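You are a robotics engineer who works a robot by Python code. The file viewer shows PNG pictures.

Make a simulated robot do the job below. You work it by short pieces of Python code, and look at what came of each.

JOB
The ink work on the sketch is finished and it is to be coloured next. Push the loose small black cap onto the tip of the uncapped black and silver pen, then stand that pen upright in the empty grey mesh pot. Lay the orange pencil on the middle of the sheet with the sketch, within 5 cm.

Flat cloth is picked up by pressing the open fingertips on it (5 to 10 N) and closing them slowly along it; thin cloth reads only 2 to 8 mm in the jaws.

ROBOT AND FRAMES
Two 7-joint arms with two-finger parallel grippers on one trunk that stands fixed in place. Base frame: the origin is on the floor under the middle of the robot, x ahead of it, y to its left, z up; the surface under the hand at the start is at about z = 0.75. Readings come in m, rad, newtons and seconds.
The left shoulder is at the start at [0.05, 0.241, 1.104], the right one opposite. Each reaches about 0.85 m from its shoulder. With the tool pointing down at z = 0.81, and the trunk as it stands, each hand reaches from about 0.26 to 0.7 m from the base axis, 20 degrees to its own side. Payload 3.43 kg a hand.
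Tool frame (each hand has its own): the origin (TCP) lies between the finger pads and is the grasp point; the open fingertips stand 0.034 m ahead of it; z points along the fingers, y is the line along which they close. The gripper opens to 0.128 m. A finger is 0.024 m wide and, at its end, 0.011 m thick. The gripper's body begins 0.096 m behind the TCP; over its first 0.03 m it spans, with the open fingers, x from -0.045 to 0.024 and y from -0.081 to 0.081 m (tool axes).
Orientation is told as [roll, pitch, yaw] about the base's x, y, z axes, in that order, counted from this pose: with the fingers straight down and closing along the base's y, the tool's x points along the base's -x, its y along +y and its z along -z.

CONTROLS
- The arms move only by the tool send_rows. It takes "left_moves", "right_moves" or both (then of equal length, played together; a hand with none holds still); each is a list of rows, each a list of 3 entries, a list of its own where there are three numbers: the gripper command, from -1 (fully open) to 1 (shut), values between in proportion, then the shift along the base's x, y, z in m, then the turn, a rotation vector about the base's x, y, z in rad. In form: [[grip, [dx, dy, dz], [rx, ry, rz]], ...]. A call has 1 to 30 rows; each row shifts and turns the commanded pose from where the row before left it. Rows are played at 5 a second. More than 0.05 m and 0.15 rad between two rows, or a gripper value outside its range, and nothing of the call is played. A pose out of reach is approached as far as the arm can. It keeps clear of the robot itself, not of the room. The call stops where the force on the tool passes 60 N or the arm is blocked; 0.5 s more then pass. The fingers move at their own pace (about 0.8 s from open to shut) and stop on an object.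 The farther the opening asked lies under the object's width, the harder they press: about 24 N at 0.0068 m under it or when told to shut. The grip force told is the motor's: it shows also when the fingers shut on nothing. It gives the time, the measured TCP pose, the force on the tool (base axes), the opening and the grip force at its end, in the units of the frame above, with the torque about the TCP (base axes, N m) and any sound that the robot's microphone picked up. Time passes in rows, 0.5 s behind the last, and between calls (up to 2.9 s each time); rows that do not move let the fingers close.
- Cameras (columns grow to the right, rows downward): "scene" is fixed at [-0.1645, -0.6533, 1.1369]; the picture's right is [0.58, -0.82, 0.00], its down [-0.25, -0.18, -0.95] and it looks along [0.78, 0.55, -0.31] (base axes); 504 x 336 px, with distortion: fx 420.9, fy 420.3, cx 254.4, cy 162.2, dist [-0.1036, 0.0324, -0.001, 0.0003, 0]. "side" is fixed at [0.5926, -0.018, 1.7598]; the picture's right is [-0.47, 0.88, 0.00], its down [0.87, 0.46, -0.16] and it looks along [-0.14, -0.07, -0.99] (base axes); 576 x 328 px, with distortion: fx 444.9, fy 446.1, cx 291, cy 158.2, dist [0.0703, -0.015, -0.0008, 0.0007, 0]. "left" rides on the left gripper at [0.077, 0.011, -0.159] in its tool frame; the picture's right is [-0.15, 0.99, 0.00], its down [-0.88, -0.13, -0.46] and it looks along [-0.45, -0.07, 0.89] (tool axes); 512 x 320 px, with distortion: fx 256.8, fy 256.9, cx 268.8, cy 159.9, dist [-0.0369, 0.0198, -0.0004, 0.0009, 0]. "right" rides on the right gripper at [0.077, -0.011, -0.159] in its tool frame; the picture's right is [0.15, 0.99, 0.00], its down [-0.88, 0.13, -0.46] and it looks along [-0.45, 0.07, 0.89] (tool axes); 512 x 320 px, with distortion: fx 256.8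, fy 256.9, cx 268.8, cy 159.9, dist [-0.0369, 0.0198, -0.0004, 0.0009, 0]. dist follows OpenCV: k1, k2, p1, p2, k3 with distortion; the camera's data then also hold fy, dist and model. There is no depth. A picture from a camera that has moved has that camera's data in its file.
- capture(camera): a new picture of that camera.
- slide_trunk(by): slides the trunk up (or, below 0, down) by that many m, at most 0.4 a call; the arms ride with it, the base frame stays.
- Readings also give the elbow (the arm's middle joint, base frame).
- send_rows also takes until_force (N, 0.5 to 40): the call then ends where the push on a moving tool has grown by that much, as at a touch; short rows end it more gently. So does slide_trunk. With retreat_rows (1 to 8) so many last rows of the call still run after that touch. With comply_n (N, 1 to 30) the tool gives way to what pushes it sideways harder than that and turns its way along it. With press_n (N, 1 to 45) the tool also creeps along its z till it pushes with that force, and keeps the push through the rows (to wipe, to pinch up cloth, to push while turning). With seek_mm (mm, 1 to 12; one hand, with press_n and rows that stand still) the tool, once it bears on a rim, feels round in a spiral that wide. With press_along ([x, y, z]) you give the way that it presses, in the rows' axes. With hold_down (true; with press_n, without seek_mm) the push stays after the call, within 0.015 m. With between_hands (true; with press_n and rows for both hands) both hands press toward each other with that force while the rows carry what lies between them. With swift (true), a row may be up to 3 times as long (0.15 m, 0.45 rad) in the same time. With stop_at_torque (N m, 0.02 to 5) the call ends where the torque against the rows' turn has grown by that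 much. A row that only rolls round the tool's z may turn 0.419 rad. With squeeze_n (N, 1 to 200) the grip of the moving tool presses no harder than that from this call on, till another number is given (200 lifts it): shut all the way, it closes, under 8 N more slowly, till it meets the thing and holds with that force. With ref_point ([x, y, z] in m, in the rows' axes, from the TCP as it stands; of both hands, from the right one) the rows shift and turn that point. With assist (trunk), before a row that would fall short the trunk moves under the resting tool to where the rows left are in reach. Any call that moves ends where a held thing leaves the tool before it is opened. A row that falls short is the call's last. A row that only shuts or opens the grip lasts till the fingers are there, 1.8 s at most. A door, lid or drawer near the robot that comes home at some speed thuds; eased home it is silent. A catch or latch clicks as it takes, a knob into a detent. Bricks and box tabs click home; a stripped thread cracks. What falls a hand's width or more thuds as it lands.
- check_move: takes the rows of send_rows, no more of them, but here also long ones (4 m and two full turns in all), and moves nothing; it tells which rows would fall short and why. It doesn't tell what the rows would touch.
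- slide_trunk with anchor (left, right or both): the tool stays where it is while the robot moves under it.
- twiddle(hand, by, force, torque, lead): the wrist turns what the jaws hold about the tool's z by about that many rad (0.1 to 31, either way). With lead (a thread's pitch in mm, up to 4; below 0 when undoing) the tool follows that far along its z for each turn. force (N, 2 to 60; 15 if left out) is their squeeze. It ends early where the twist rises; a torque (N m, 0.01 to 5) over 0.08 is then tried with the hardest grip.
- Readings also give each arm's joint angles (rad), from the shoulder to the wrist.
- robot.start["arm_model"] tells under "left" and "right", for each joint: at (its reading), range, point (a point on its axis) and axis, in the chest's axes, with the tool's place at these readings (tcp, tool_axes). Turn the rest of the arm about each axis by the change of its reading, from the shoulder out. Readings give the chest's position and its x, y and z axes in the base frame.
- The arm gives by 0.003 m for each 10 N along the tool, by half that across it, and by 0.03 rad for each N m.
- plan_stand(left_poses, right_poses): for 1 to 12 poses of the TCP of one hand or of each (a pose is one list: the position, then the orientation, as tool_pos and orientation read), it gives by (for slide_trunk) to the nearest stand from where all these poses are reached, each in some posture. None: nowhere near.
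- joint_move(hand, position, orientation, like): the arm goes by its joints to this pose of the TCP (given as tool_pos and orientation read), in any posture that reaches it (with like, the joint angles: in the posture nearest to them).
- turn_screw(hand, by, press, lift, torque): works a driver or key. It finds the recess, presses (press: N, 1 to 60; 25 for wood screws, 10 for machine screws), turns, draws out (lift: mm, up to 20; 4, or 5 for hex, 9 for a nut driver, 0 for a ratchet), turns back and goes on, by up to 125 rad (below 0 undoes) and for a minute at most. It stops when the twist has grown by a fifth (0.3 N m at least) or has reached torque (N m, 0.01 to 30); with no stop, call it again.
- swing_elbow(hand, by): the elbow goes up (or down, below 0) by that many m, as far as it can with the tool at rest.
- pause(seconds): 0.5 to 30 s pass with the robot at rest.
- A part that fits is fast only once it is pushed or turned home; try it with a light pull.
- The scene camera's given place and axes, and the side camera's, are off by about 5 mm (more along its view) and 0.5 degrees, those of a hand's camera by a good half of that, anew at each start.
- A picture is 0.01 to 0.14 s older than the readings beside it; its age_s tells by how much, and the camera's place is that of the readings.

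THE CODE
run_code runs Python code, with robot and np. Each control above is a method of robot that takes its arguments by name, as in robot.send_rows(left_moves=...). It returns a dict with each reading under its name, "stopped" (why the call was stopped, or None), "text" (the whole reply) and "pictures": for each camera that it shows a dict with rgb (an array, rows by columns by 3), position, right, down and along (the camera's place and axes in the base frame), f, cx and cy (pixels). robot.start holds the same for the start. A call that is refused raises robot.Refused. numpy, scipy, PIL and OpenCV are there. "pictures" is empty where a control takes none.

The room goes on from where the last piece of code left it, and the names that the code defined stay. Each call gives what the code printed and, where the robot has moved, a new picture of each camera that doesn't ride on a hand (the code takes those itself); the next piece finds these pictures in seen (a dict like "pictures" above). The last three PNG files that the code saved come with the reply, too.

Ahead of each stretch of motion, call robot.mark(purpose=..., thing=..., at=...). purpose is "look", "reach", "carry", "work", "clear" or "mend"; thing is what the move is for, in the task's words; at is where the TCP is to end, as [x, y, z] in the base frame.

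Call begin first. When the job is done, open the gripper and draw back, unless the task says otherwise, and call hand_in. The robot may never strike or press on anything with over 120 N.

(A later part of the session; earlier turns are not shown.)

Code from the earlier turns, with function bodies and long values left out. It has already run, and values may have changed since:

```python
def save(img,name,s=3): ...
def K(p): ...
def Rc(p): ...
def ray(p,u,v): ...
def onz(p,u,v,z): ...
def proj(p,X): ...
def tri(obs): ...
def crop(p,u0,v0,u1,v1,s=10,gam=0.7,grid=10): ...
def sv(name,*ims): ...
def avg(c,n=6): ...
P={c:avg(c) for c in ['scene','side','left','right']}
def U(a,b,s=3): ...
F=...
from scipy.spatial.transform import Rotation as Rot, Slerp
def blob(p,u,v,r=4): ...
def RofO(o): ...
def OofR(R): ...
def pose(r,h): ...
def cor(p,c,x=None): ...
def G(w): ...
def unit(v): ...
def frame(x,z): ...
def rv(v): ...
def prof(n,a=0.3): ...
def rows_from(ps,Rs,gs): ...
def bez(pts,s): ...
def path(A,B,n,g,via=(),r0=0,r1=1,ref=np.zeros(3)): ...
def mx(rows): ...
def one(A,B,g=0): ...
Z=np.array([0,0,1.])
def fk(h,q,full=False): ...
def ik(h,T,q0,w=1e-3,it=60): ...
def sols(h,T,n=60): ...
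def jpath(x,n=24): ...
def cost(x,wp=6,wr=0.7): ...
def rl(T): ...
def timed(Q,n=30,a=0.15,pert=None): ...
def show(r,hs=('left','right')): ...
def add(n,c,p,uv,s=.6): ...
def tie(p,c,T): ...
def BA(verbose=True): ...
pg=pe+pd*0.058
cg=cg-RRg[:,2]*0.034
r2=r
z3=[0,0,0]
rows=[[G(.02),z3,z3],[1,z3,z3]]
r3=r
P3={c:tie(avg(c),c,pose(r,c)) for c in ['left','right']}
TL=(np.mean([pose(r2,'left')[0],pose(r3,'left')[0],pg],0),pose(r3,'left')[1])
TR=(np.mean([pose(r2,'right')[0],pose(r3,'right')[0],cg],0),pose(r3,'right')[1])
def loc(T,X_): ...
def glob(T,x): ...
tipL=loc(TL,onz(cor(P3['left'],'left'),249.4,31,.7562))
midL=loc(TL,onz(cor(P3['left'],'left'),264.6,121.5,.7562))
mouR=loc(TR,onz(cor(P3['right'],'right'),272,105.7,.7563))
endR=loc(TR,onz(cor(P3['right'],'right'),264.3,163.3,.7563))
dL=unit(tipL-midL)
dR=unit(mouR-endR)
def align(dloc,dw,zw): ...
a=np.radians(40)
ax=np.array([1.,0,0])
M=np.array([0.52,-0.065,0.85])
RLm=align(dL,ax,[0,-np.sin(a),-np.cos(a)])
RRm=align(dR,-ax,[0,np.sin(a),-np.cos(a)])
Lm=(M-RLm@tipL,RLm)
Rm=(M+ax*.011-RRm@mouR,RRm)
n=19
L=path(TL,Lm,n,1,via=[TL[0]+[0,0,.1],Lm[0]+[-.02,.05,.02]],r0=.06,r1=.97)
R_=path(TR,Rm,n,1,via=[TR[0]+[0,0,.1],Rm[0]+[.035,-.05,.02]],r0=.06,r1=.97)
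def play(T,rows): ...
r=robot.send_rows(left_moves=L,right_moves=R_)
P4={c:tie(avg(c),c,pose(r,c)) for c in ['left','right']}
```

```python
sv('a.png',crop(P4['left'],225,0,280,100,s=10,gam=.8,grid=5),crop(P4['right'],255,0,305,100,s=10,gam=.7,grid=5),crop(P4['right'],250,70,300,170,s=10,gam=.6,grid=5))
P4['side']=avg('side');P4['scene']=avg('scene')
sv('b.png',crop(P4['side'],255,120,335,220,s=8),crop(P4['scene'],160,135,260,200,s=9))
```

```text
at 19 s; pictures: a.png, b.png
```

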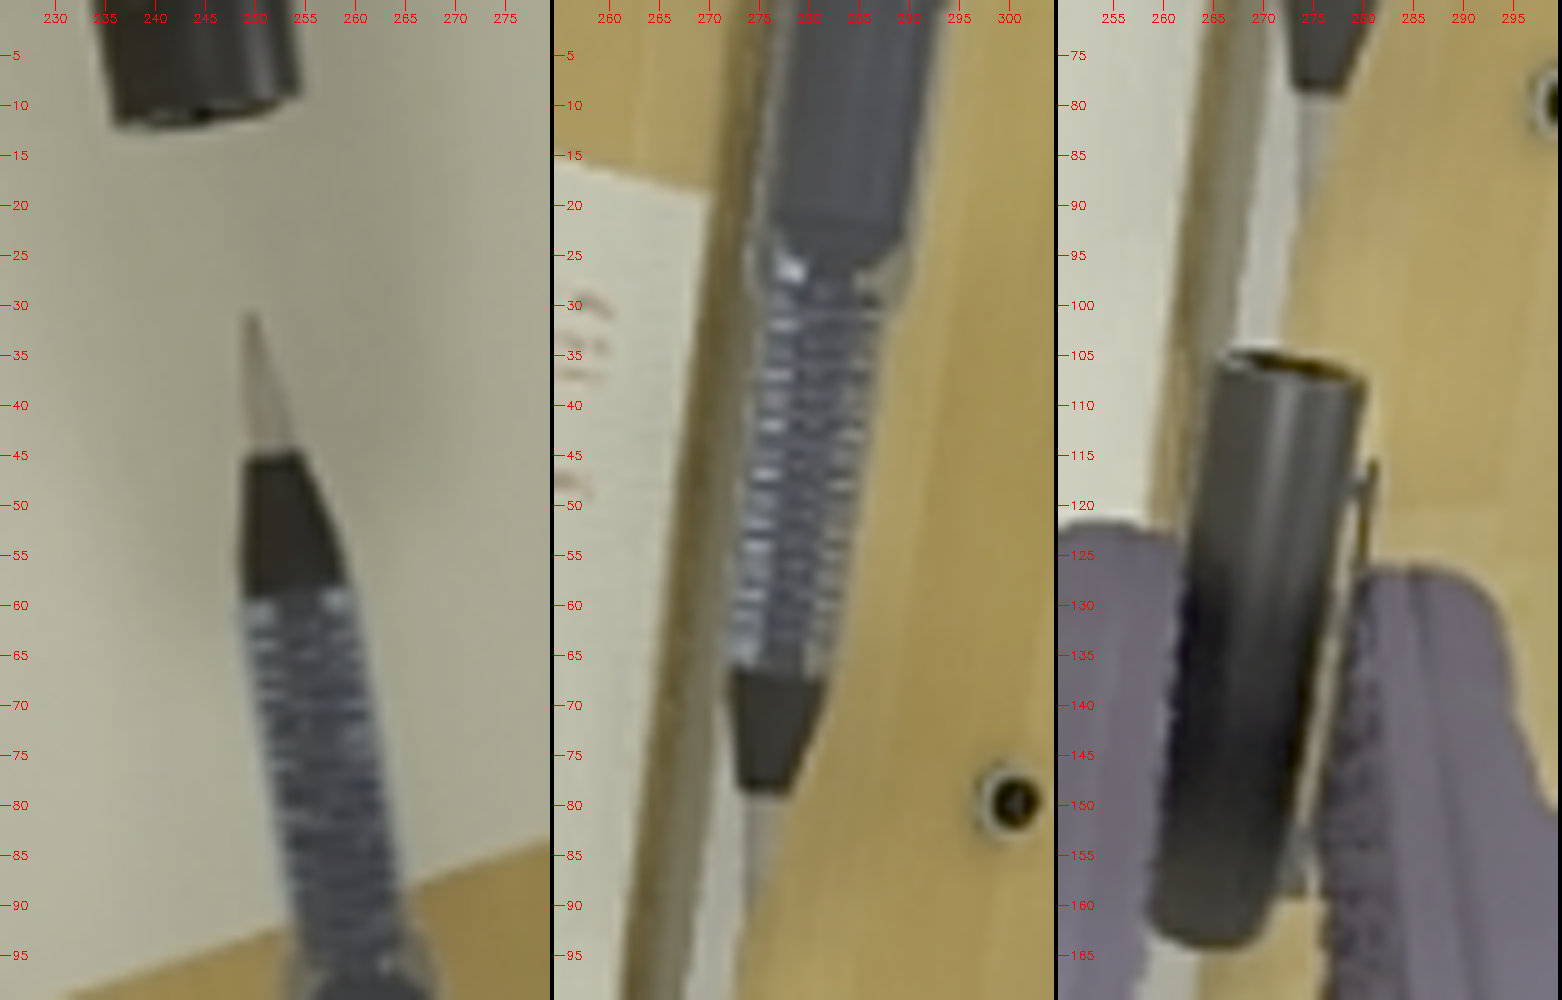

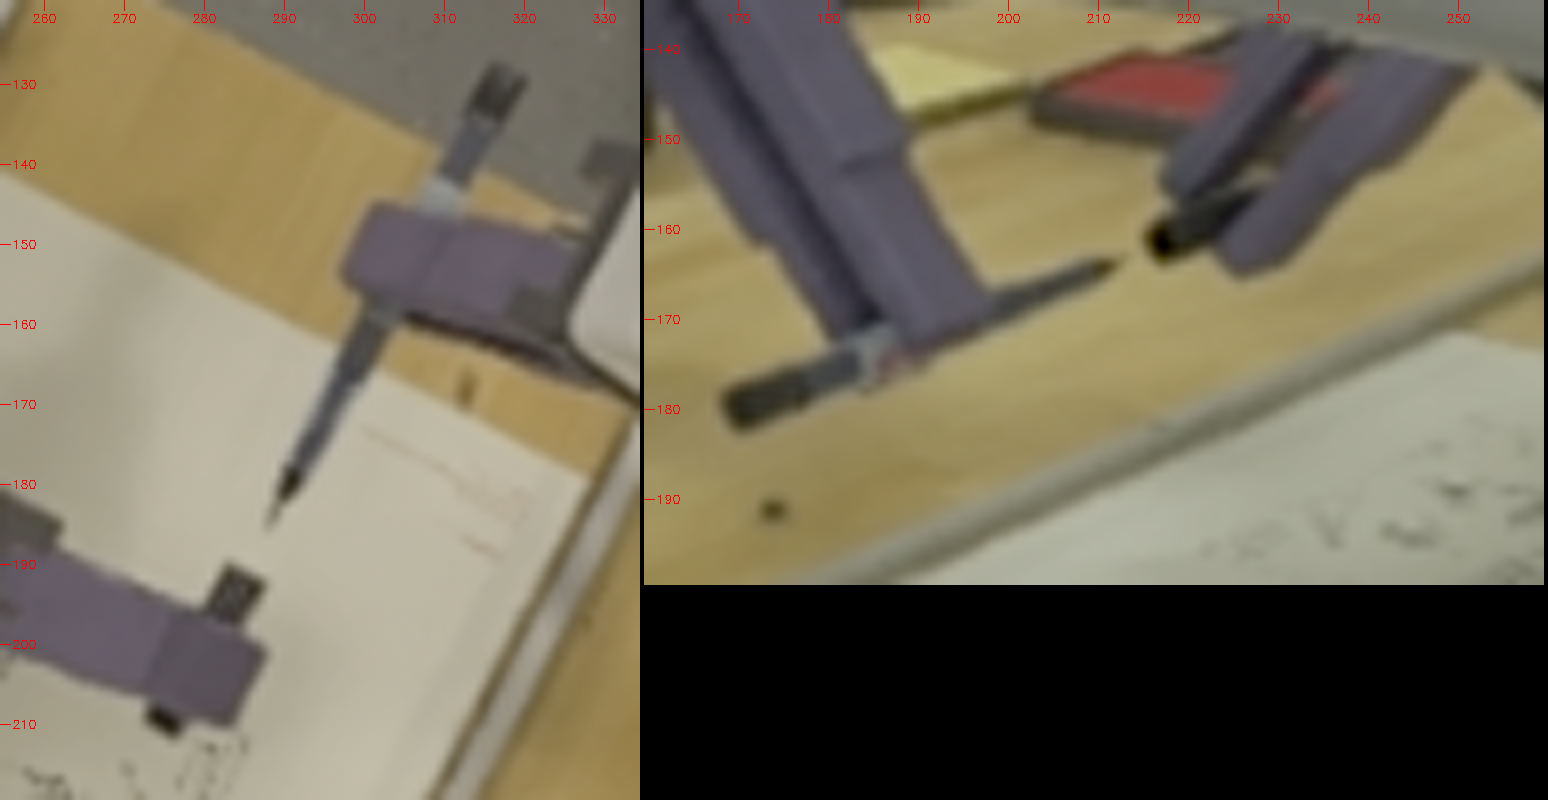

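```python
from scipy.ndimage import map_coordinates, gaussian_filter
def edges(p,v,ul,ur,ch,win=2.5):
    g=ch(p['rgb'].astype(float)); out=[]
    for u0 in (ul,ur):
        us=np.arange(u0-win,u0+win,.05); f=map_coordinates(g,[np.full_like(us,v),us],order=3)
        d=np.abs(np.gradient(f)); out.append(us[d.argmax()])
    return out
yel=lambda a:(a[...,0]+a[...,1])/2-a[...,2]; lum=lambda a:a.mean(2)
print('right: pen')
for v in [2,6,10,14,18,22,34,40,46,52,58,64,69,73,77]:
    c=285.5-.128*v; h=8.7 if v<28 else (6.3 if v<66 else 5-(v-66)*.2)
    e=edges(P4['right'],v,c-h,c+h,lum,2); print(v,np.round(e,1),round(np.mean(e),2),round(e[1]-e[0],1))
print('right: cap')
for v in [109,112,115,118,121,150,155,159,161]:
    c=272.3-.15*(v-110); h=7.5-(v-110)*.02
    e=edges(P4['right'],v,c-h,c+h,lum,1.8); print(v,np.round(e,1),round(np.mean(e),2),round(e[1]-e[0],1))
print('left')
for v,h in [(1,9.3),(4,9.3),(7,9.3),(47,3.3),(51,4),(55,5),(62,6),(68,6.2),(74,6.2),(80,6.2),(86,6.2),(102,7.8),(110,7.6),(118,7.4)]:
    c=249.5+.1665*(v-31)
    e=edges(P4['left'],v,c-h,c+h,lum,2.2); print(v,np.round(e,1),round(np.mean(e),2),round(e[1]-e[0],1))
for c,T,pt_,d in [('left',Lm,tipL,dL),('right',Rm,mouR,dR)]:
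    q=cor(tie(dict(P4[c]),c,T),c); print(c,proj(q,[M+ax*s for s in (-.05,-.03,0,.011,.03,.058)]).round(1).tolist())
```

```text
right: pen
2 [278.5 292.8] 285.67 14.3
6 [277.7 292.4] 285.08 14.7
10 [275.5 291.5] 283.52 16.0
14 [275.3 290.7] 283.01 15.4
18 [274.4 290.6] 282.52 16.1
22 [273.7 289.6] 281.66 15.9
34 [274.4 286.9] 280.67 12.6
40 [273.4 286.6] 279.98 13.2
46 [274.5 285.2] 279.84 10.6
52 [273.6 284.6] 279.14 11.0
58 [273.4 283.7] 278.55 10.2
64 [270.6 282.7] 276.61 12.1
69 [271.7 281.6] 276.67 9.9
73 [272.5 280.5] 276.46 8.0
77 [272.5 278.9] 275.72 6.4
right: cap
109 [264.6 280.5] 272.55 15.8
112 [264.5 279.8] 272.13 15.3
115 [263.8 279.4] 271.6 15.6
118 [263.6 280. ] 271.8 16.4
121 [262.6 279.5] 271.08 16.9
150 [259.5 273.4] 266.45 13.9
155 [259.2 272.2] 265.7 13.0
159 [258.5 271.3] 264.9 12.7
161 [258.4 270.6] 264.53 12.2
left
1 [233.7 253.8] 243.73 20.1
4 [234.6 254.2] 244.38 19.7
7 [234.9 254.6] 244.7 19.7
47 [248.7 255.6] 252.14 7.0
51 [248.6 257.4] 253.01 8.9
55 [248.4 258.8] 253.65 10.4
62 [248.6 260.4] 254.46 11.8
68 [250.  261.4] 255.66 11.4
74 [250.8 262.6] 256.71 11.8
80 [251.8 263.3] 257.51 11.5
86 [252.8 263.7] 258.26 10.9
102 [254.4 267.5] 260.95 13.0
110 [256.3 268.6] 262.45 12.3
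118 [257.1 271.4] 264.26 14.3
left [[261.9, 105.3], [257.2, 77.7], [249.4, 31.0], [246.2, 12.1], [240.3, -23.4], [230.2, -83.8]]
right [[284.0, 16.5], [279.8, 47.8], [274.0, 91.0], [272.0, 105.7], [268.8, 129.9], [264.4, 162.8]]
at 19 s; pictures: none, as the robot has not moved
```

```python
yR=RRm[:,1]; yL=RLm[:,1]
sh=np.linalg.solve(np.array([yR,yL,ax]),[-.00045,.00035,0]); print(sh)
mouth0=glob(Rm,mouR)
R2=rv(-0.030*unit(RRm[:,2]-ax*(RRm[:,2]@ax)))@RRm
adv=[.003,.007,.012,.017,.022,.026,.028]; k=[.4,.8,1,1,1,1,1]
dr=Rot.from_matrix(R2@RRm.T).as_rotvec()
Rs=[RRm]+[rv(dr*kk)@RRm for kk in k]; ps=[Rm[0]]+[mouth0+sh*kk-ax*a_-R@mouR for a_,kk,R in zip(adv,k,Rs[1:])]
rows=rows_from(ps,Rs,[1]*9)
robot.mark(purpose='work',thing='push the small black cap onto the tip of the pen',at=(ps[-1]-ax*.023).tolist())
r=robot.send_rows(right_moves=rows,until_force=3); show(r); r5=r; Rc5=(ps[-1],Rs[-1]); print(Rc5[0])
P5={c:tie(avg(c),c,pose(r,c)) for c in ['left','right']}
sv('a.png',crop(P5['left'],220,0,285,130,s=8,gam=.7,grid=5),crop(P5['right'],250,40,305,170,s=8,gam=.7,grid=5))
```

```text
[ 0.     -0.0005 -0.0001]
t 20.9 stopped None
left [ 0.4425 -0.0477  0.8719] [ 0.693  0.002 -3.14 ] F [0.3, -0.2, 0.4] T [-0.01, 0.04, -0.01] w 0.0108 gf 23.5 q [ 1.26  0.52 -1.34  1.77  1.58 -1.05 -1.99]
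right [ 0.5343 -0.0833  0.8734] [0.694 0.081 0.076] F [-0.5, -1.2, 0.0] T [0.02, 0.02, -0.01] w 0.0134 gf 24.1 q [ 1.19  0.56 -1.07  1.29  1.8  -1.43  0.58]
  > right joints allow a turn about the tool's z of: [2.443, -3.491]
[ 0.5334 -0.083   0.874 ]
at 21 s; pictures: scene, side, a.png
```

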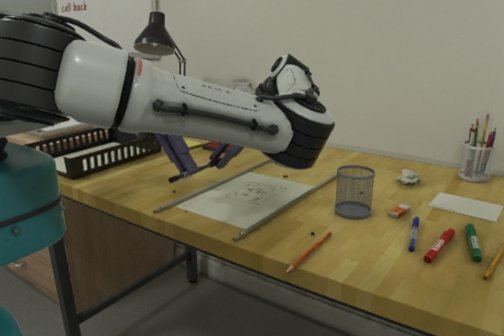

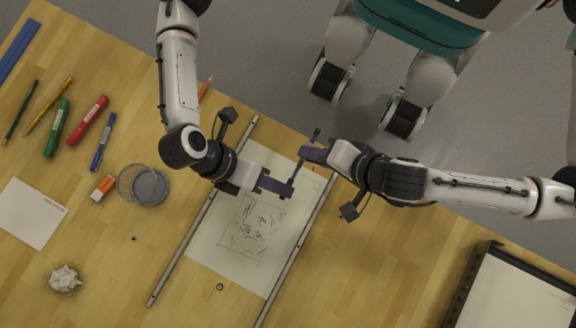

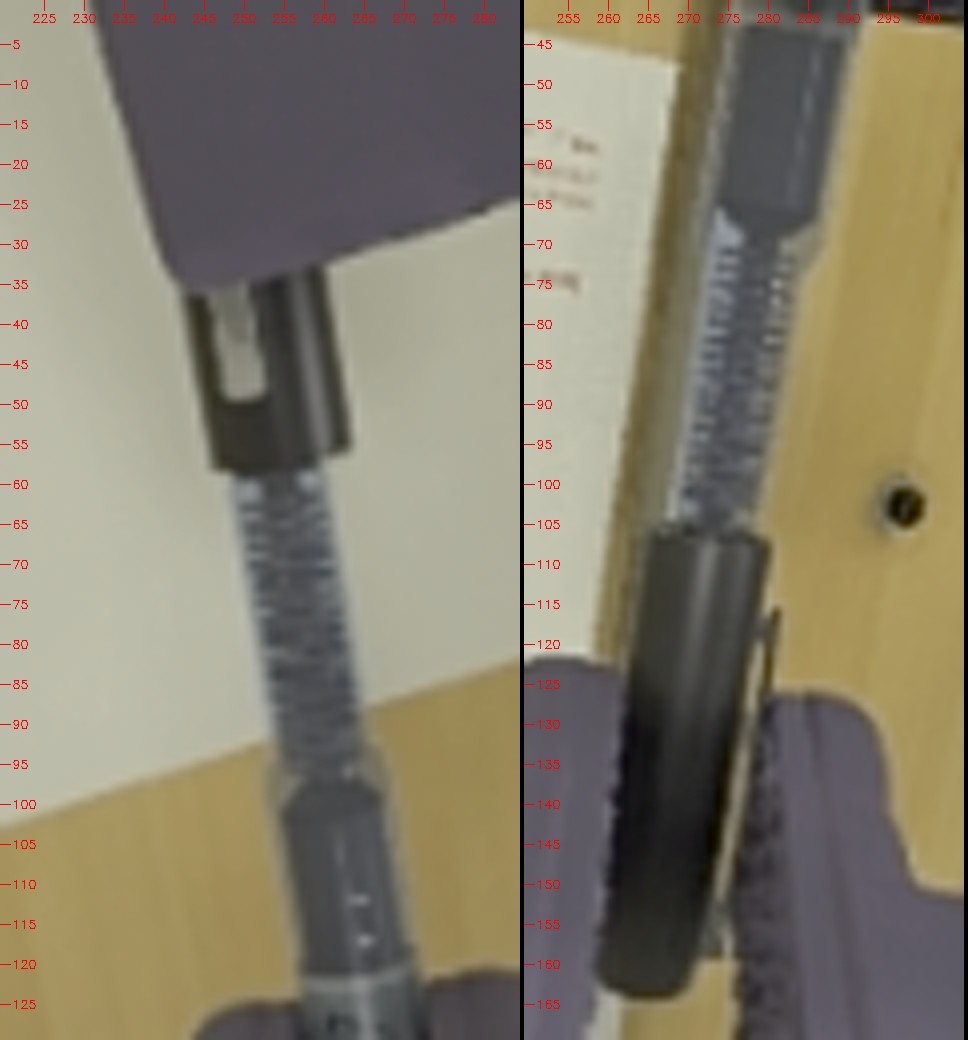

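```python
sh=np.linalg.solve(np.array([yR,yL,ax]),[.0001,-.0005,0])
steps=[.003,.004,.004,.004,.003,.002,.0015,.0015,.001,.001,.001,.001,.001,.001]
rows=[[1,(-ax*s+(sh if i==0 else 0)).tolist(),z3] for i,s in enumerate(steps)]
r=robot.send_rows(right_moves=rows,until_force=15); show(r); r6=r
P6={c:tie(avg(c),c,pose(r,c)) for c in ['left','right']}
sv('a.png',crop(P6['left'],220,10,295,140,s=8,gam=.7,grid=5),crop(P6['right'],245,40,305,170,s=8,gam=.7,grid=5))
```

```text
t 24.0 stopped None
left [ 0.4418 -0.0454  0.8717] [ 0.693 -0.002  3.137] F [-4.3, 0.0, -0.1] T [-0.04, 0.04, -0.09] w 0.0108 gf 23.9 q [ 1.26  0.51 -1.34  1.77  1.59 -1.05 -1.99]
right [ 0.5053 -0.0849  0.8736] [0.693 0.076 0.07 ] F [4.4, -0.1, 0.1] T [0.01, -0.11, -0.07] w 0.0134 gf 23.7 q [ 1.15  0.63 -1.06  1.45  1.79 -1.4   0.66]
  > right joints allow a turn about the tool's z of: [2.443, -3.665]
at 24 s; pictures: scene, side, a.png
```

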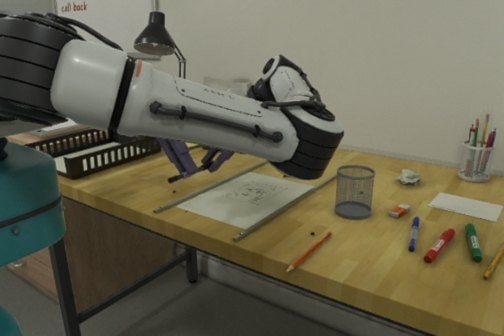

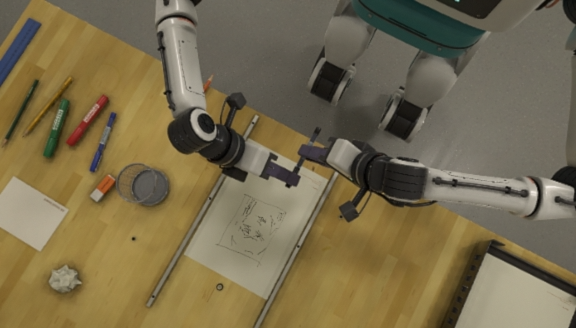

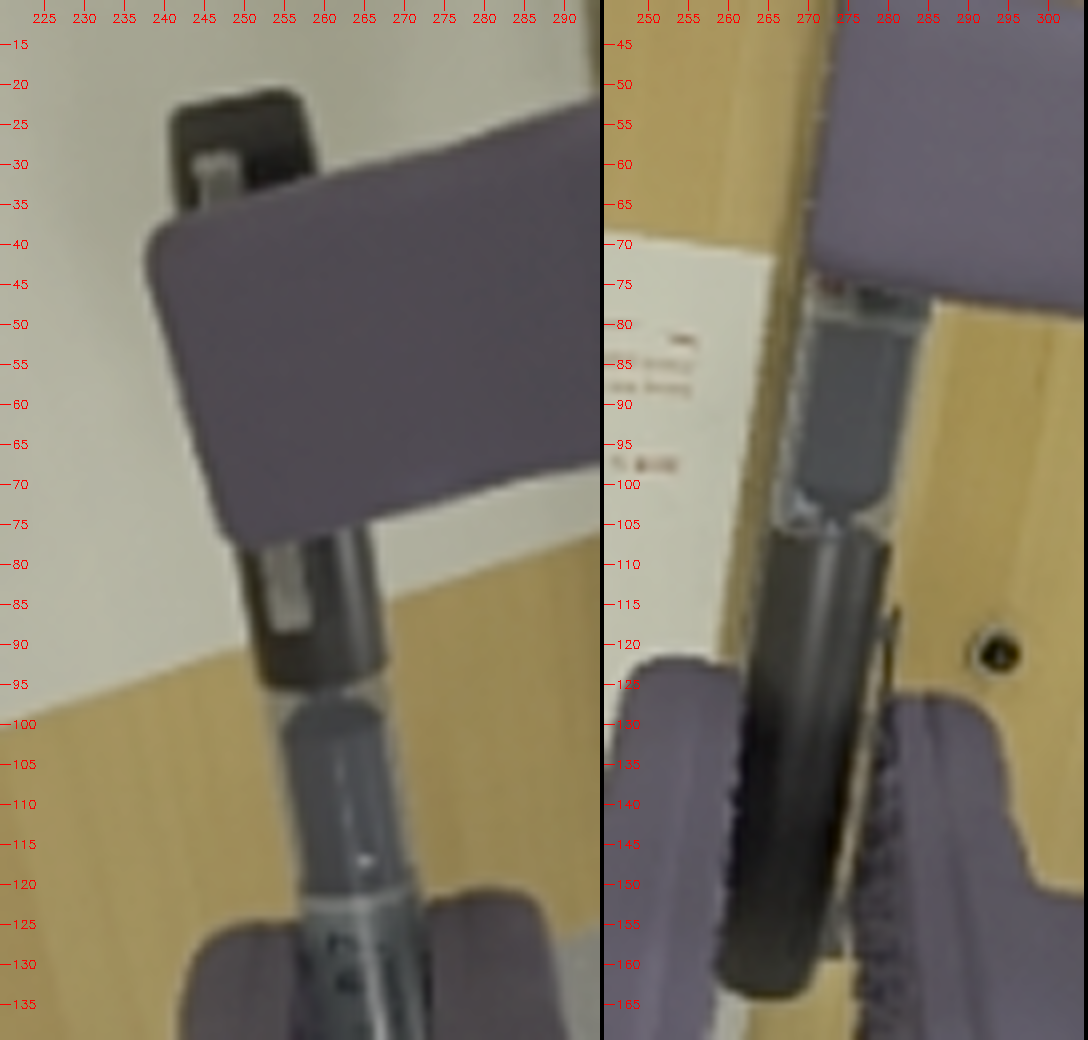

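```python
rows=[[1,(-ax*.0008).tolist(),z3] for i in range(8)]
r=robot.send_rows(right_moves=rows,until_force=11); show(r); r7=r
P7={c:tie(avg(c),c,pose(r,c)) for c in ['left','right']}
sv('a.png',crop(P7['left'],220,10,295,140,s=8,gam=.7,grid=5),crop(P7['right'],245,40,305,170,s=8,gam=.7,grid=5))
```

```text
t 25.9 stopped None
left [ 0.438  -0.047   0.8732] [ 0.69  -0.004  3.13 ] F [-11.5, -0.3, 1.9] T [-0.08, 0.02, -0.16] w 0.0108 gf 24.4 q [ 1.26  0.52 -1.34  1.78  1.59 -1.05 -1.99]
right [ 0.5022 -0.0852  0.8735] [0.692 0.069 0.063] F [10.4, -0.6, -1.4] T [-0.02, -0.18, -0.23] w 0.0134 gf 23.9 q [ 1.14  0.64 -1.06  1.48  1.78 -1.38  0.68]
  > right joints allow a turn about the tool's z of: [2.443, -3.665]
  > heard: snap
at 26 s; pictures: scene, side, a.png
```

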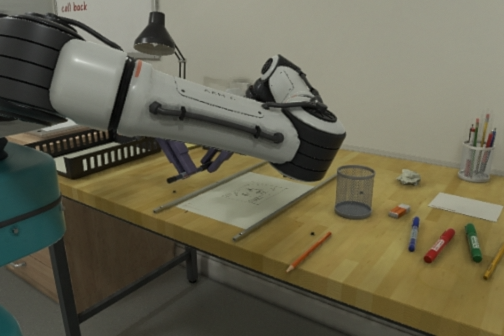

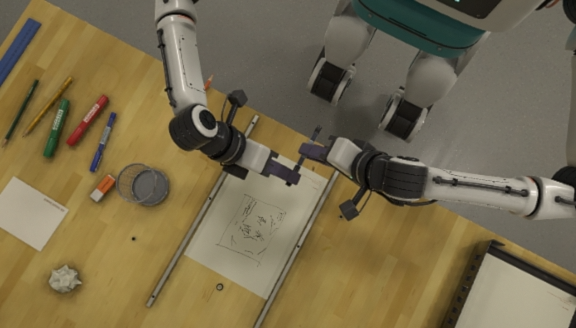

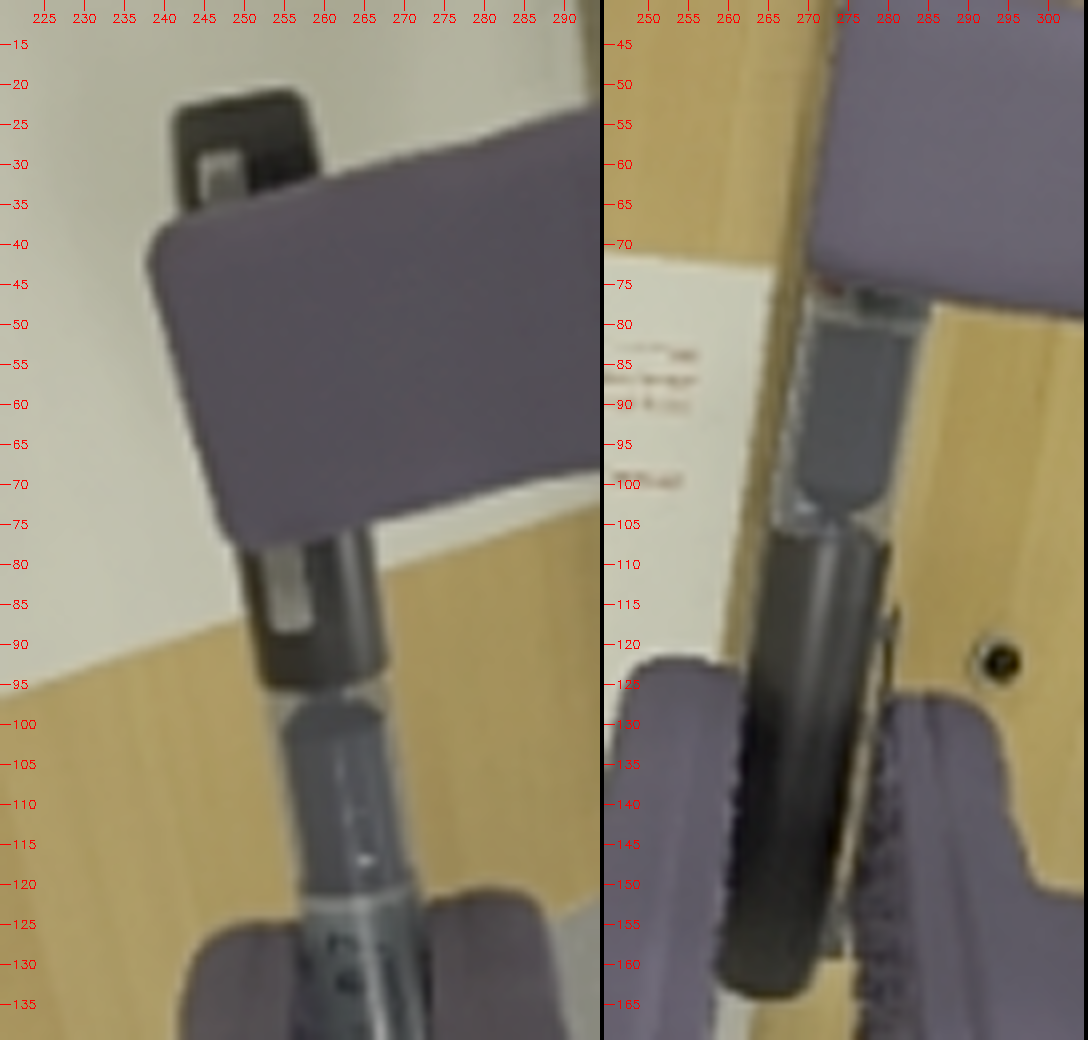

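```python
robot.mark(purpose='work',thing='ease off and try the cap on the pen with a light pull',at=(np.array(r7['right_tool_pos'])+ax*.007).tolist())
rows=[[1,(ax*s).tolist(),z3] for s in [.003,.004,.003,.002,.0008]]
r=robot.send_rows(right_moves=rows); show(r); r8=r
P8={c:tie(avg(c),c,pose(r,c)) for c in ['left','right']}
sv('a.png',crop(P8['left'],220,10,295,140,s=8,gam=.7,grid=5),crop(P8['right'],245,40,305,170,s=8,gam=.7,grid=5))
```

```text
t 27.4 stopped None
left [ 0.4447 -0.0469  0.8731] [0.692 0.004 3.142] F [2.1, -1.0, -1.4] T [0.01, -0.02, 0.14] w 0.0108 gf 24.1 q [ 1.26  0.51 -1.34  1.76  1.58 -1.05 -2.  ]
right [ 0.5103 -0.0826  0.8745] [0.694 0.082 0.074] F [-1.7, -0.1, 1.1] T [0.02, 0.06, -0.09] w 0.0134 gf 23.6 q [ 1.15  0.61 -1.06  1.42  1.79 -1.41  0.65]
  > right joints allow a turn about the tool's z of: [2.443, -3.665]
at 27 s; pictures: scene, side, a.png
```

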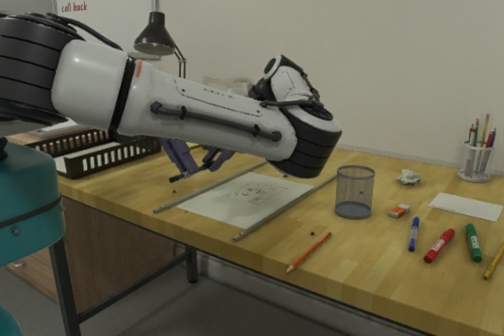

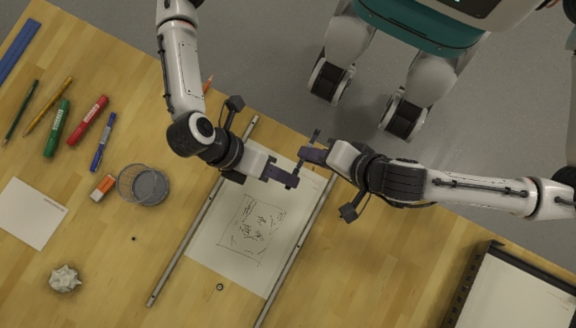

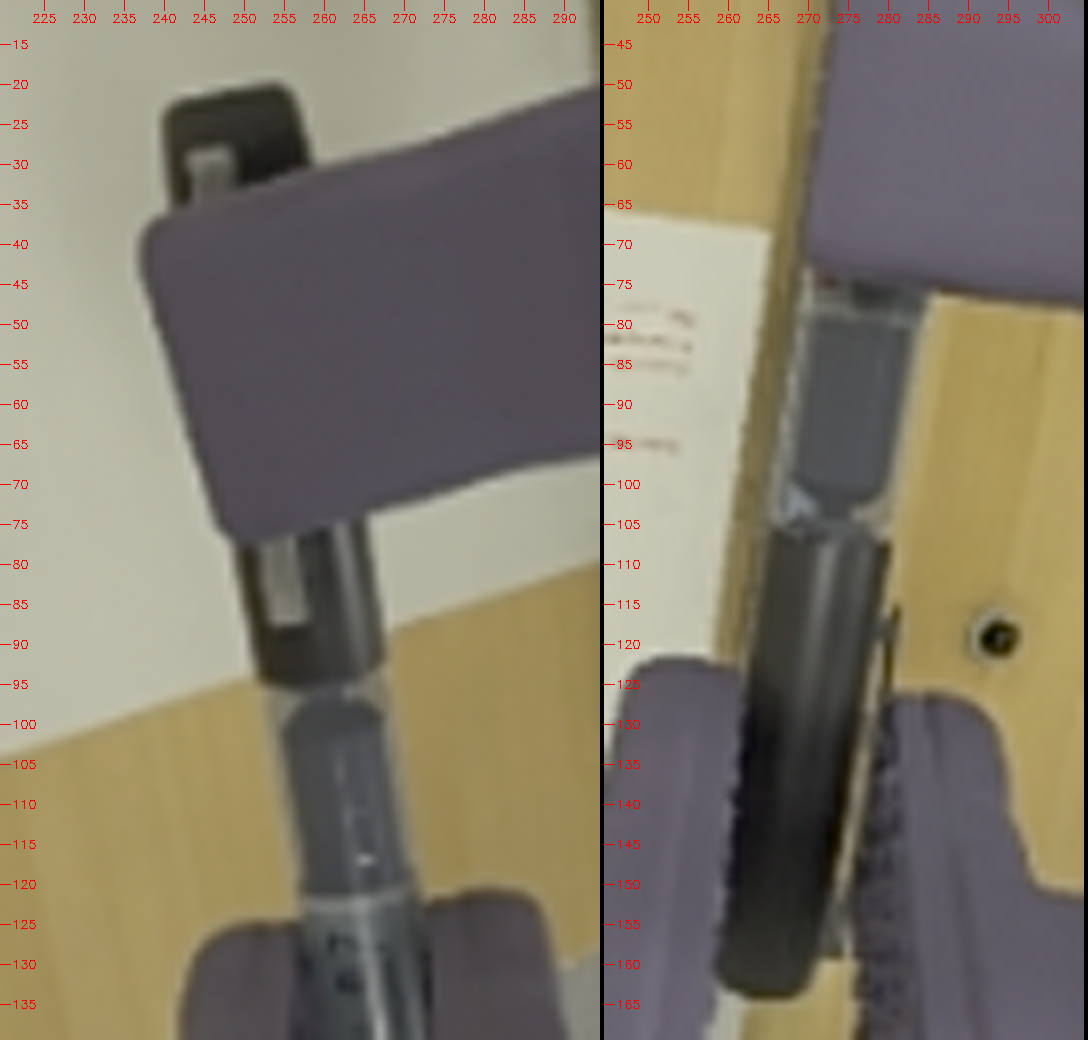

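```python
for k in('potbot','pottop'): print(k,tri([(cor(P[c],c),*uv) for c,uv in F[k].items()]))
POT=np.array([.6583,-.343,0])
dR=unit([.994,-.002,.107]); endT=mouR+dR*.095
TL8,TR8=pose(r8,'left'),pose(r8,'right')
print('pen end now',glob(TR8,endT),glob(TL8,tipL-dL*.136))
Rp=align(dR,-Z,[1,0,0]); Rup=(POT+[0,0,.865]-Rp@endT,Rp); Rdn=(POT+[0,0,.752]-Rp@endT,Rp)
# left: open, draw back along the fingers, then aside
zl=TL8[1][:,2]; Lback=(np.array([0.44,0.12,0.99]),rv([0,0,.25])@TL8[1])
L=[[G(.045),z3,z3]]*3+path(TL8,Lback,13,G(.045),via=[TL8[0]-zl*.12],r0=.3)
n=21
R_=[[1,z3,z3]]*7+path(TR8,Rup,n,1,via=[glob(TR8,endT)+[.04,-.09,.04],POT+[0,.02,.92]],ref=endT,r1=.97)
L+=[[G(.045),z3,z3]]*(len(R_)-len(L))
for A,B in list(zip(play(TL8,L),play(TR8,R_)))[3::2]: print(A[0].round(3),B[0].round(3),glob(B,endT).round(3),glob(B,[.095,-.011,-.159]).round(3))
print(mx(L),mx(R_),len(R_),robot.check_move(left_moves=L+[[0,z3,z3]],right_moves=R_+one(Rup,Rdn))['text'])
q=np.array(r8['right_joint angles'])
for B in play(TR8,R_)[7::3]+[Rdn]:
    q,e=ik('right',B,q); print(q.round(2),fk('right',q,True)[2][3].round(2))
```

```text
potbot (array([ 0.6579, -0.3433,  0.7563]), [array([0.7, 0.4]), array([-0.5,  0.1]), array([ 0.1, -0.6]), array([-0.4, -0. ])])
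pottop (array([ 0.6586, -0.343 ,  0.8454]), [array([0. , 0.8]), array([ 0. , -0.4]), array([-0.2,  0.4])])
pen end now [ 0.3848 -0.0658  0.8503] [ 0.3859 -0.066   0.8507]
[ 0.445 -0.047  0.873] [ 0.51  -0.083  0.874] [ 0.385 -0.066  0.85 ] [ 0.433 -0.199  0.997]
[ 0.445 -0.035  0.887] [ 0.51  -0.083  0.874] [ 0.385 -0.066  0.85 ] [ 0.433 -0.199  0.997]
[ 0.444 -0.007  0.916] [ 0.51  -0.083  0.874] [ 0.385 -0.066  0.85 ] [ 0.433 -0.199  0.997]
[0.444 0.025 0.943] [ 0.513 -0.092  0.884] [ 0.389 -0.074  0.854] [ 0.428 -0.205  1.005]
[0.443 0.058 0.964] [ 0.523 -0.121  0.91 ] [ 0.405 -0.099  0.863] [ 0.419 -0.224  1.023]
[0.441 0.092 0.981] [ 0.543 -0.162  0.943] [ 0.437 -0.136  0.875] [ 0.414 -0.251  1.042]
[0.44  0.116 0.989] [ 0.569 -0.206  0.974] [ 0.479 -0.178  0.885] [ 0.417 -0.279  1.051]
[0.44 0.12 0.99] [ 0.594 -0.247  0.997] [ 0.525 -0.22   0.892] [ 0.426 -0.305  1.049]
[0.44 0.12 0.99] [ 0.617 -0.283  1.013] [ 0.57  -0.26   0.895] [ 0.438 -0.326  1.035]
[0.44 0.12 0.99] [ 0.633 -0.312  1.019] [ 0.611 -0.295  0.893] [ 0.45  -0.342  1.01 ]
[0.44 0.12 0.99] [ 0.638 -0.331  1.014] [ 0.641 -0.322  0.886] [ 0.459 -0.351  0.973]
[0.44 0.12 0.99] [ 0.633 -0.339  1.002] [ 0.655 -0.337  0.875] [ 0.461 -0.351  0.933]
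[0.44 0.12 0.99] [ 0.629 -0.341  0.992] [ 0.658 -0.343  0.866] [ 0.46  -0.352  0.914]
(np.float64(0.0216), np.float64(0.035)) (np.float64(0.0299), np.float64(0.106)) 28 every row is in reach
[ 1.15  0.61 -1.06  1.42  1.79 -1.41  0.65] [ 0.3  -0.4   1.01]
[ 1.18  0.69 -1.05  1.52  1.74 -1.38  0.69] [ 0.28 -0.43  1.02]
[ 1.24  0.85 -1.01  1.67  1.61 -1.32  0.71] [ 0.26 -0.46  1.04]
[ 1.28  0.98 -0.98  1.75  1.44 -1.22  0.68] [ 0.23 -0.49  1.06]
[ 1.24  1.08 -0.97  1.81  1.19 -1.02  0.68] [ 0.2  -0.51  1.06]
[ 1.11  1.17 -0.98  1.89  0.76 -0.79  0.88] [ 0.18 -0.52  1.05]
[ 0.84  1.18 -0.92  1.97  0.08 -0.71  1.29] [ 0.16 -0.52  1.02]
[ 0.75  1.17 -0.89  1.98 -0.11 -0.71  1.4 ] [ 0.15 -0.52  1.01]
[ 0.49  1.03 -0.85  1.8  -0.56 -0.61  1.68] [ 0.14 -0.5   0.96]
at 27 s; pictures: scene, side
```

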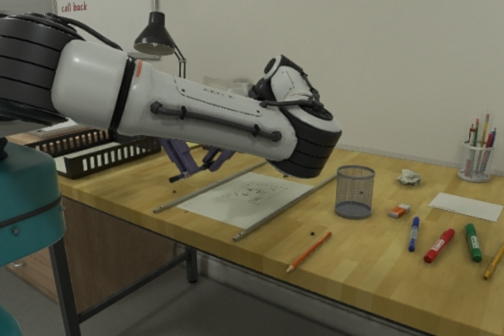

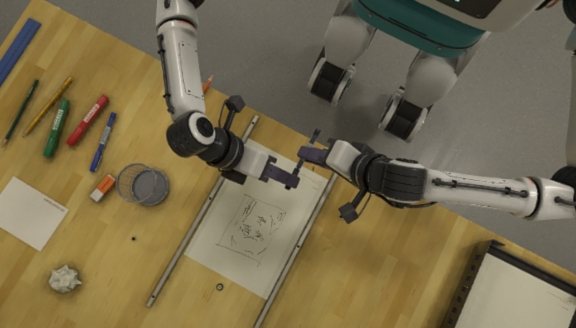

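```python
L=[[G(.04),z3,z3]]+path(TL8,Lback,10,G(.04),via=[TL8[0]-zl*.12],r0=.3)
for i in range(4,11): L[i][0]=float(np.interp(i,[3,8],[G(.04),-1]))
robot.mark(purpose='clear',thing='left hand lets go of the capped pen',at=Lback[0].tolist())
r=robot.send_rows(left_moves=L); show(r); r9=r
P9=tie(avg('right',3),'right',pose(r,'right'))
sv('a.png',crop(P9,235,0,320,175,s=5,gam=.7))
```

```text
t 30.5 stopped None
left [0.4378 0.1213 0.9886] [ 0.693  0.007 -2.894] F [0.1, -0.2, -1.0] T [-0.02, -0.01, 0.01] w 0.128 gf 0.0 q [ 1.38  1.02 -1.11  2.02  1.83 -1.22 -1.91]
right [ 0.5106 -0.0828  0.8745] [0.696 0.08  0.078] F [-0.6, 0.5, -0.3] T [0.03, 0.04, -0.01] w 0.0134 gf 24.8 q [ 1.15  0.61 -1.06  1.42  1.79 -1.41  0.64]
  > left joints allow a turn about the tool's z of: [1.047, -5.061]
at 30 s; pictures: scene, side, a.png
```

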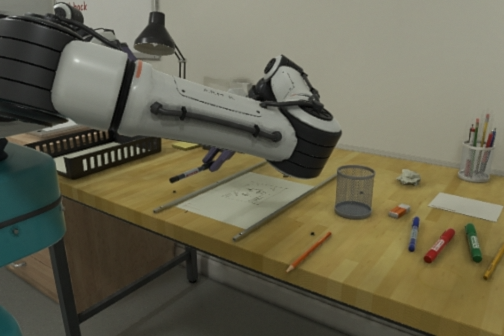

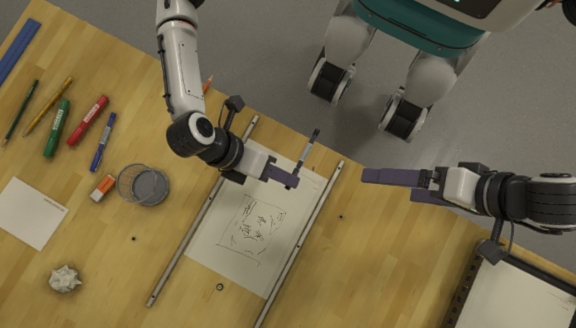

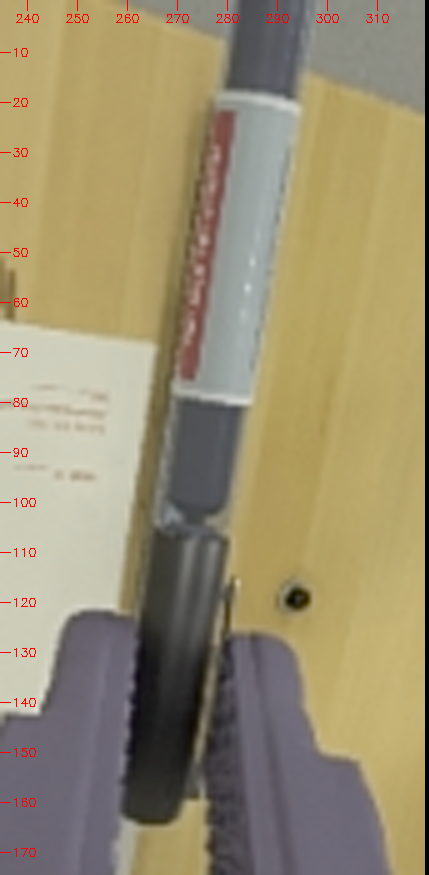

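```python
TR9=pose(r9,'right')
R_=path(TR9,Rup,19,1,via=[glob(TR9,endT)+[.04,-.09,.04],POT+[0,.02,.92]],ref=endT,r1=.97)
robot.mark(purpose='carry',thing='capped pen into the grey mesh pot',at=Rdn[0].tolist())
r=robot.send_rows(right_moves=R_); show(r,['right']); r10=r; print(Rup[0])
P10={c:avg(c,4) for c in ['scene','side','right']}; tie(P10['right'],'right',pose(r,'right'))
sv('a.png',crop(P10['scene'],300,70,420,230,s=6),crop(P10['side'],70,110,190,230,s=7))
save(P10['right']['rgb'],'b.png',2)
T=pose(r,'right')
for c in ['scene','side']: print(c,proj(cor(P10[c],c),[glob(T,endT),glob(T,mouR),POT+[0,0,.845]]))
```

```text
t 34.5 stopped None
right [ 0.6286 -0.3413  0.9899] [-0.009 -1.47   0.008] F [0.2, 0.0, 0.3] T [-0.02, 0.0, 0.03] w 0.0134 gf 24.0 q [ 0.73  1.16 -0.86  1.97 -0.12 -0.7   1.4 ]
  > right joints allow a turn about the tool's z of: [3.665, -5.236]
[ 0.6286 -0.3414  0.9904]
scene [[355.999  162.8415]
 [358.7953 119.0912]
 [355.0882 171.6598]]
side [[132.7752 181.4673]
 [114.3705 175.6707]
 [136.5074 182.1919]]
at 35 s; pictures: scene, side, a.png, b.png
```

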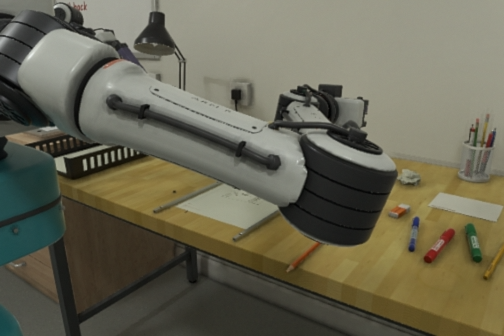

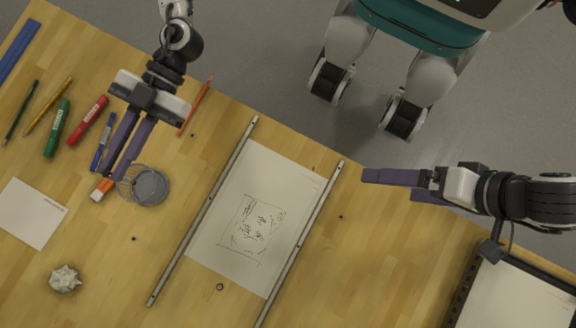

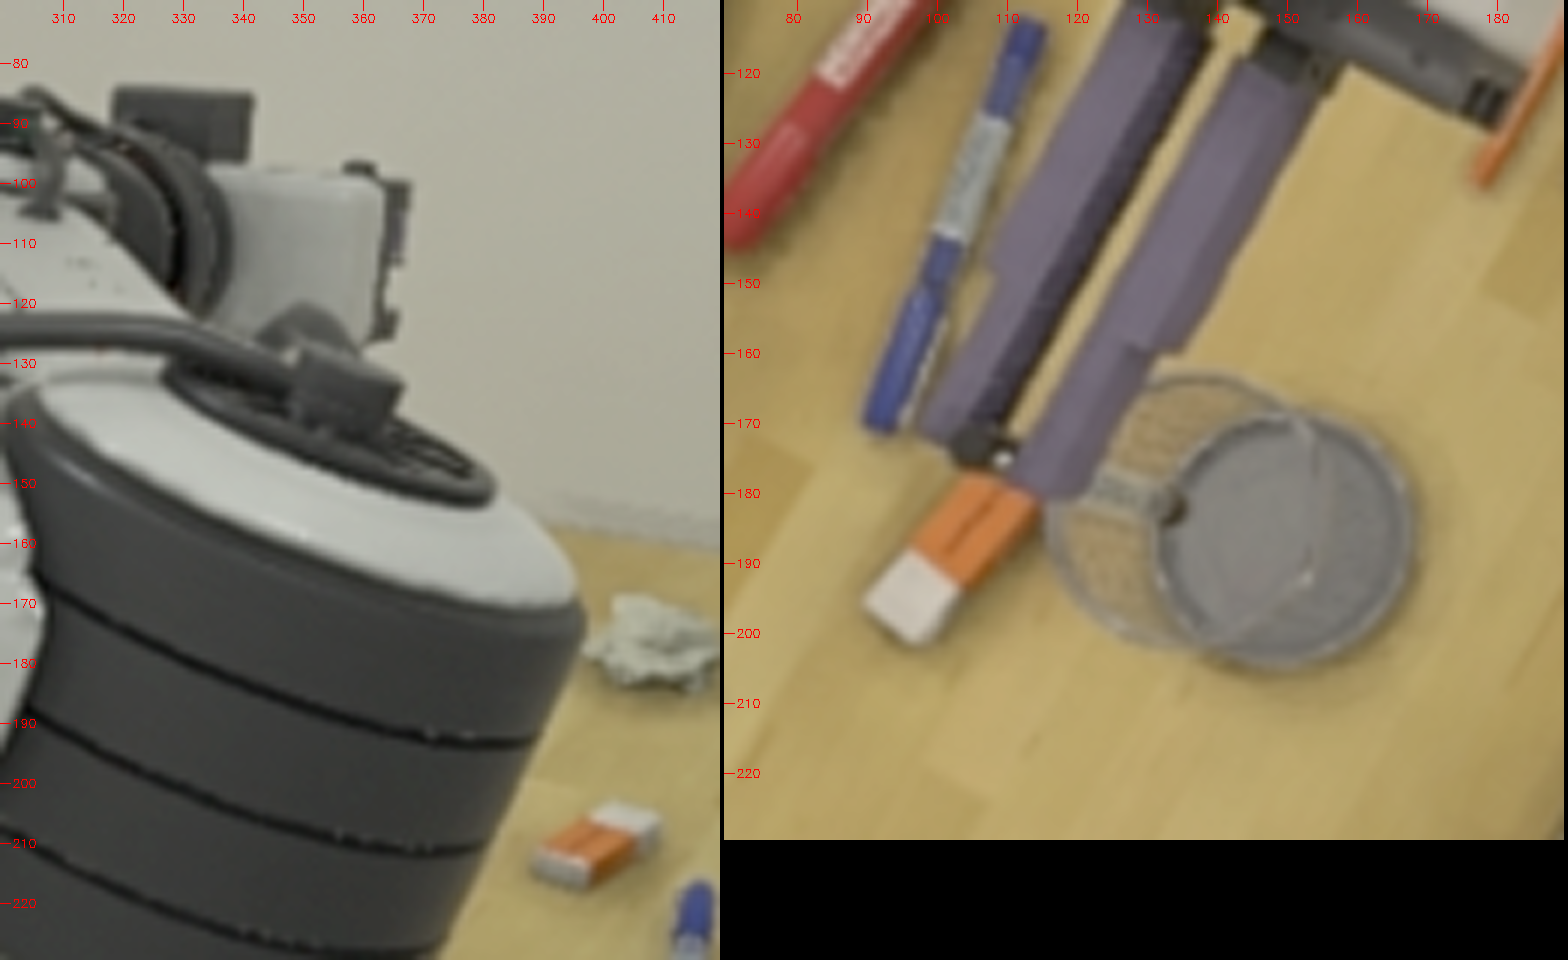

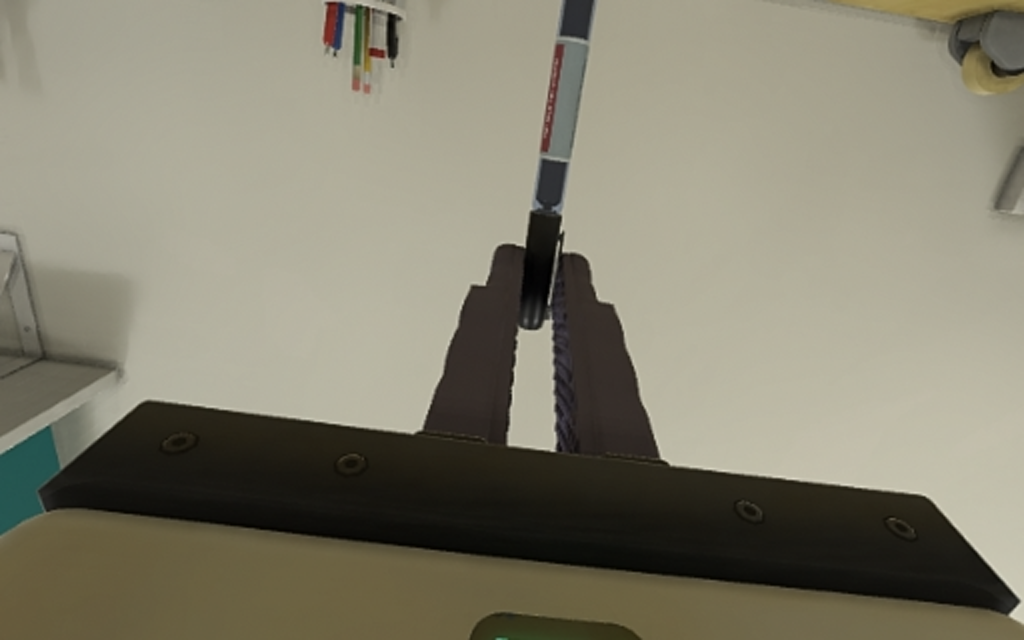

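```python
s=np.diff(prof(8,.4))*.103
r=robot.send_rows(right_moves=[[1,[0,0,-float(k)],z3] for k in s]); show(r,['right'])
if r['stopped'] is None and abs(r['right_force'][2])<2:
    r=robot.send_rows(right_moves=[[1,[0,0,-.0012],z3]]*12,until_force=1.8); show(r,['right'])
r11=r; print(glob(pose(r,'right'),endT))
P11={c:avg(c,4) for c in ['side','right']}
sv('a.png',crop(P11['side'],90,120,190,220,s=7),crop(P11['right'],170,0,370,180,s=4))
```

```text
t 36.4 stopped None
right [ 0.628  -0.3409  0.8864] [-0.002 -1.469  0.004] F [-0.5, -0.1, -0.6] T [-0.02, 0.02, 0.0] w 0.0134 gf 24.6 q [ 0.48  1.03 -0.82  1.82 -0.52 -0.61  1.63]
  > right joints allow a turn about the tool's z of: [3.84, -5.411]
t 38.7 stopped stopped in row 9 (right hand): the force on the tool changed by as much as was asked; the commanded pose now lies on the row's line, as far along as the tool got
right [ 0.6291 -0.342   0.879 ] [-0.008 -1.47   0.01 ] F [0.6, -0.1, 1.3] T [0.0, -0.02, -0.03] w 0.0134 gf 24.1 q [ 0.46  1.02 -0.81  1.8  -0.55 -0.6   1.65]
  > right joints allow a turn about the tool's z of: [3.84, -5.411]
  > stopped in row 9 (right hand): the force on the tool changed by as much as was asked; the commanded pose now lies on the row's line, as far along as the tool got
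[ 0.6596 -0.3439  0.7538]
at 39 s; pictures: scene, side, a.png
```

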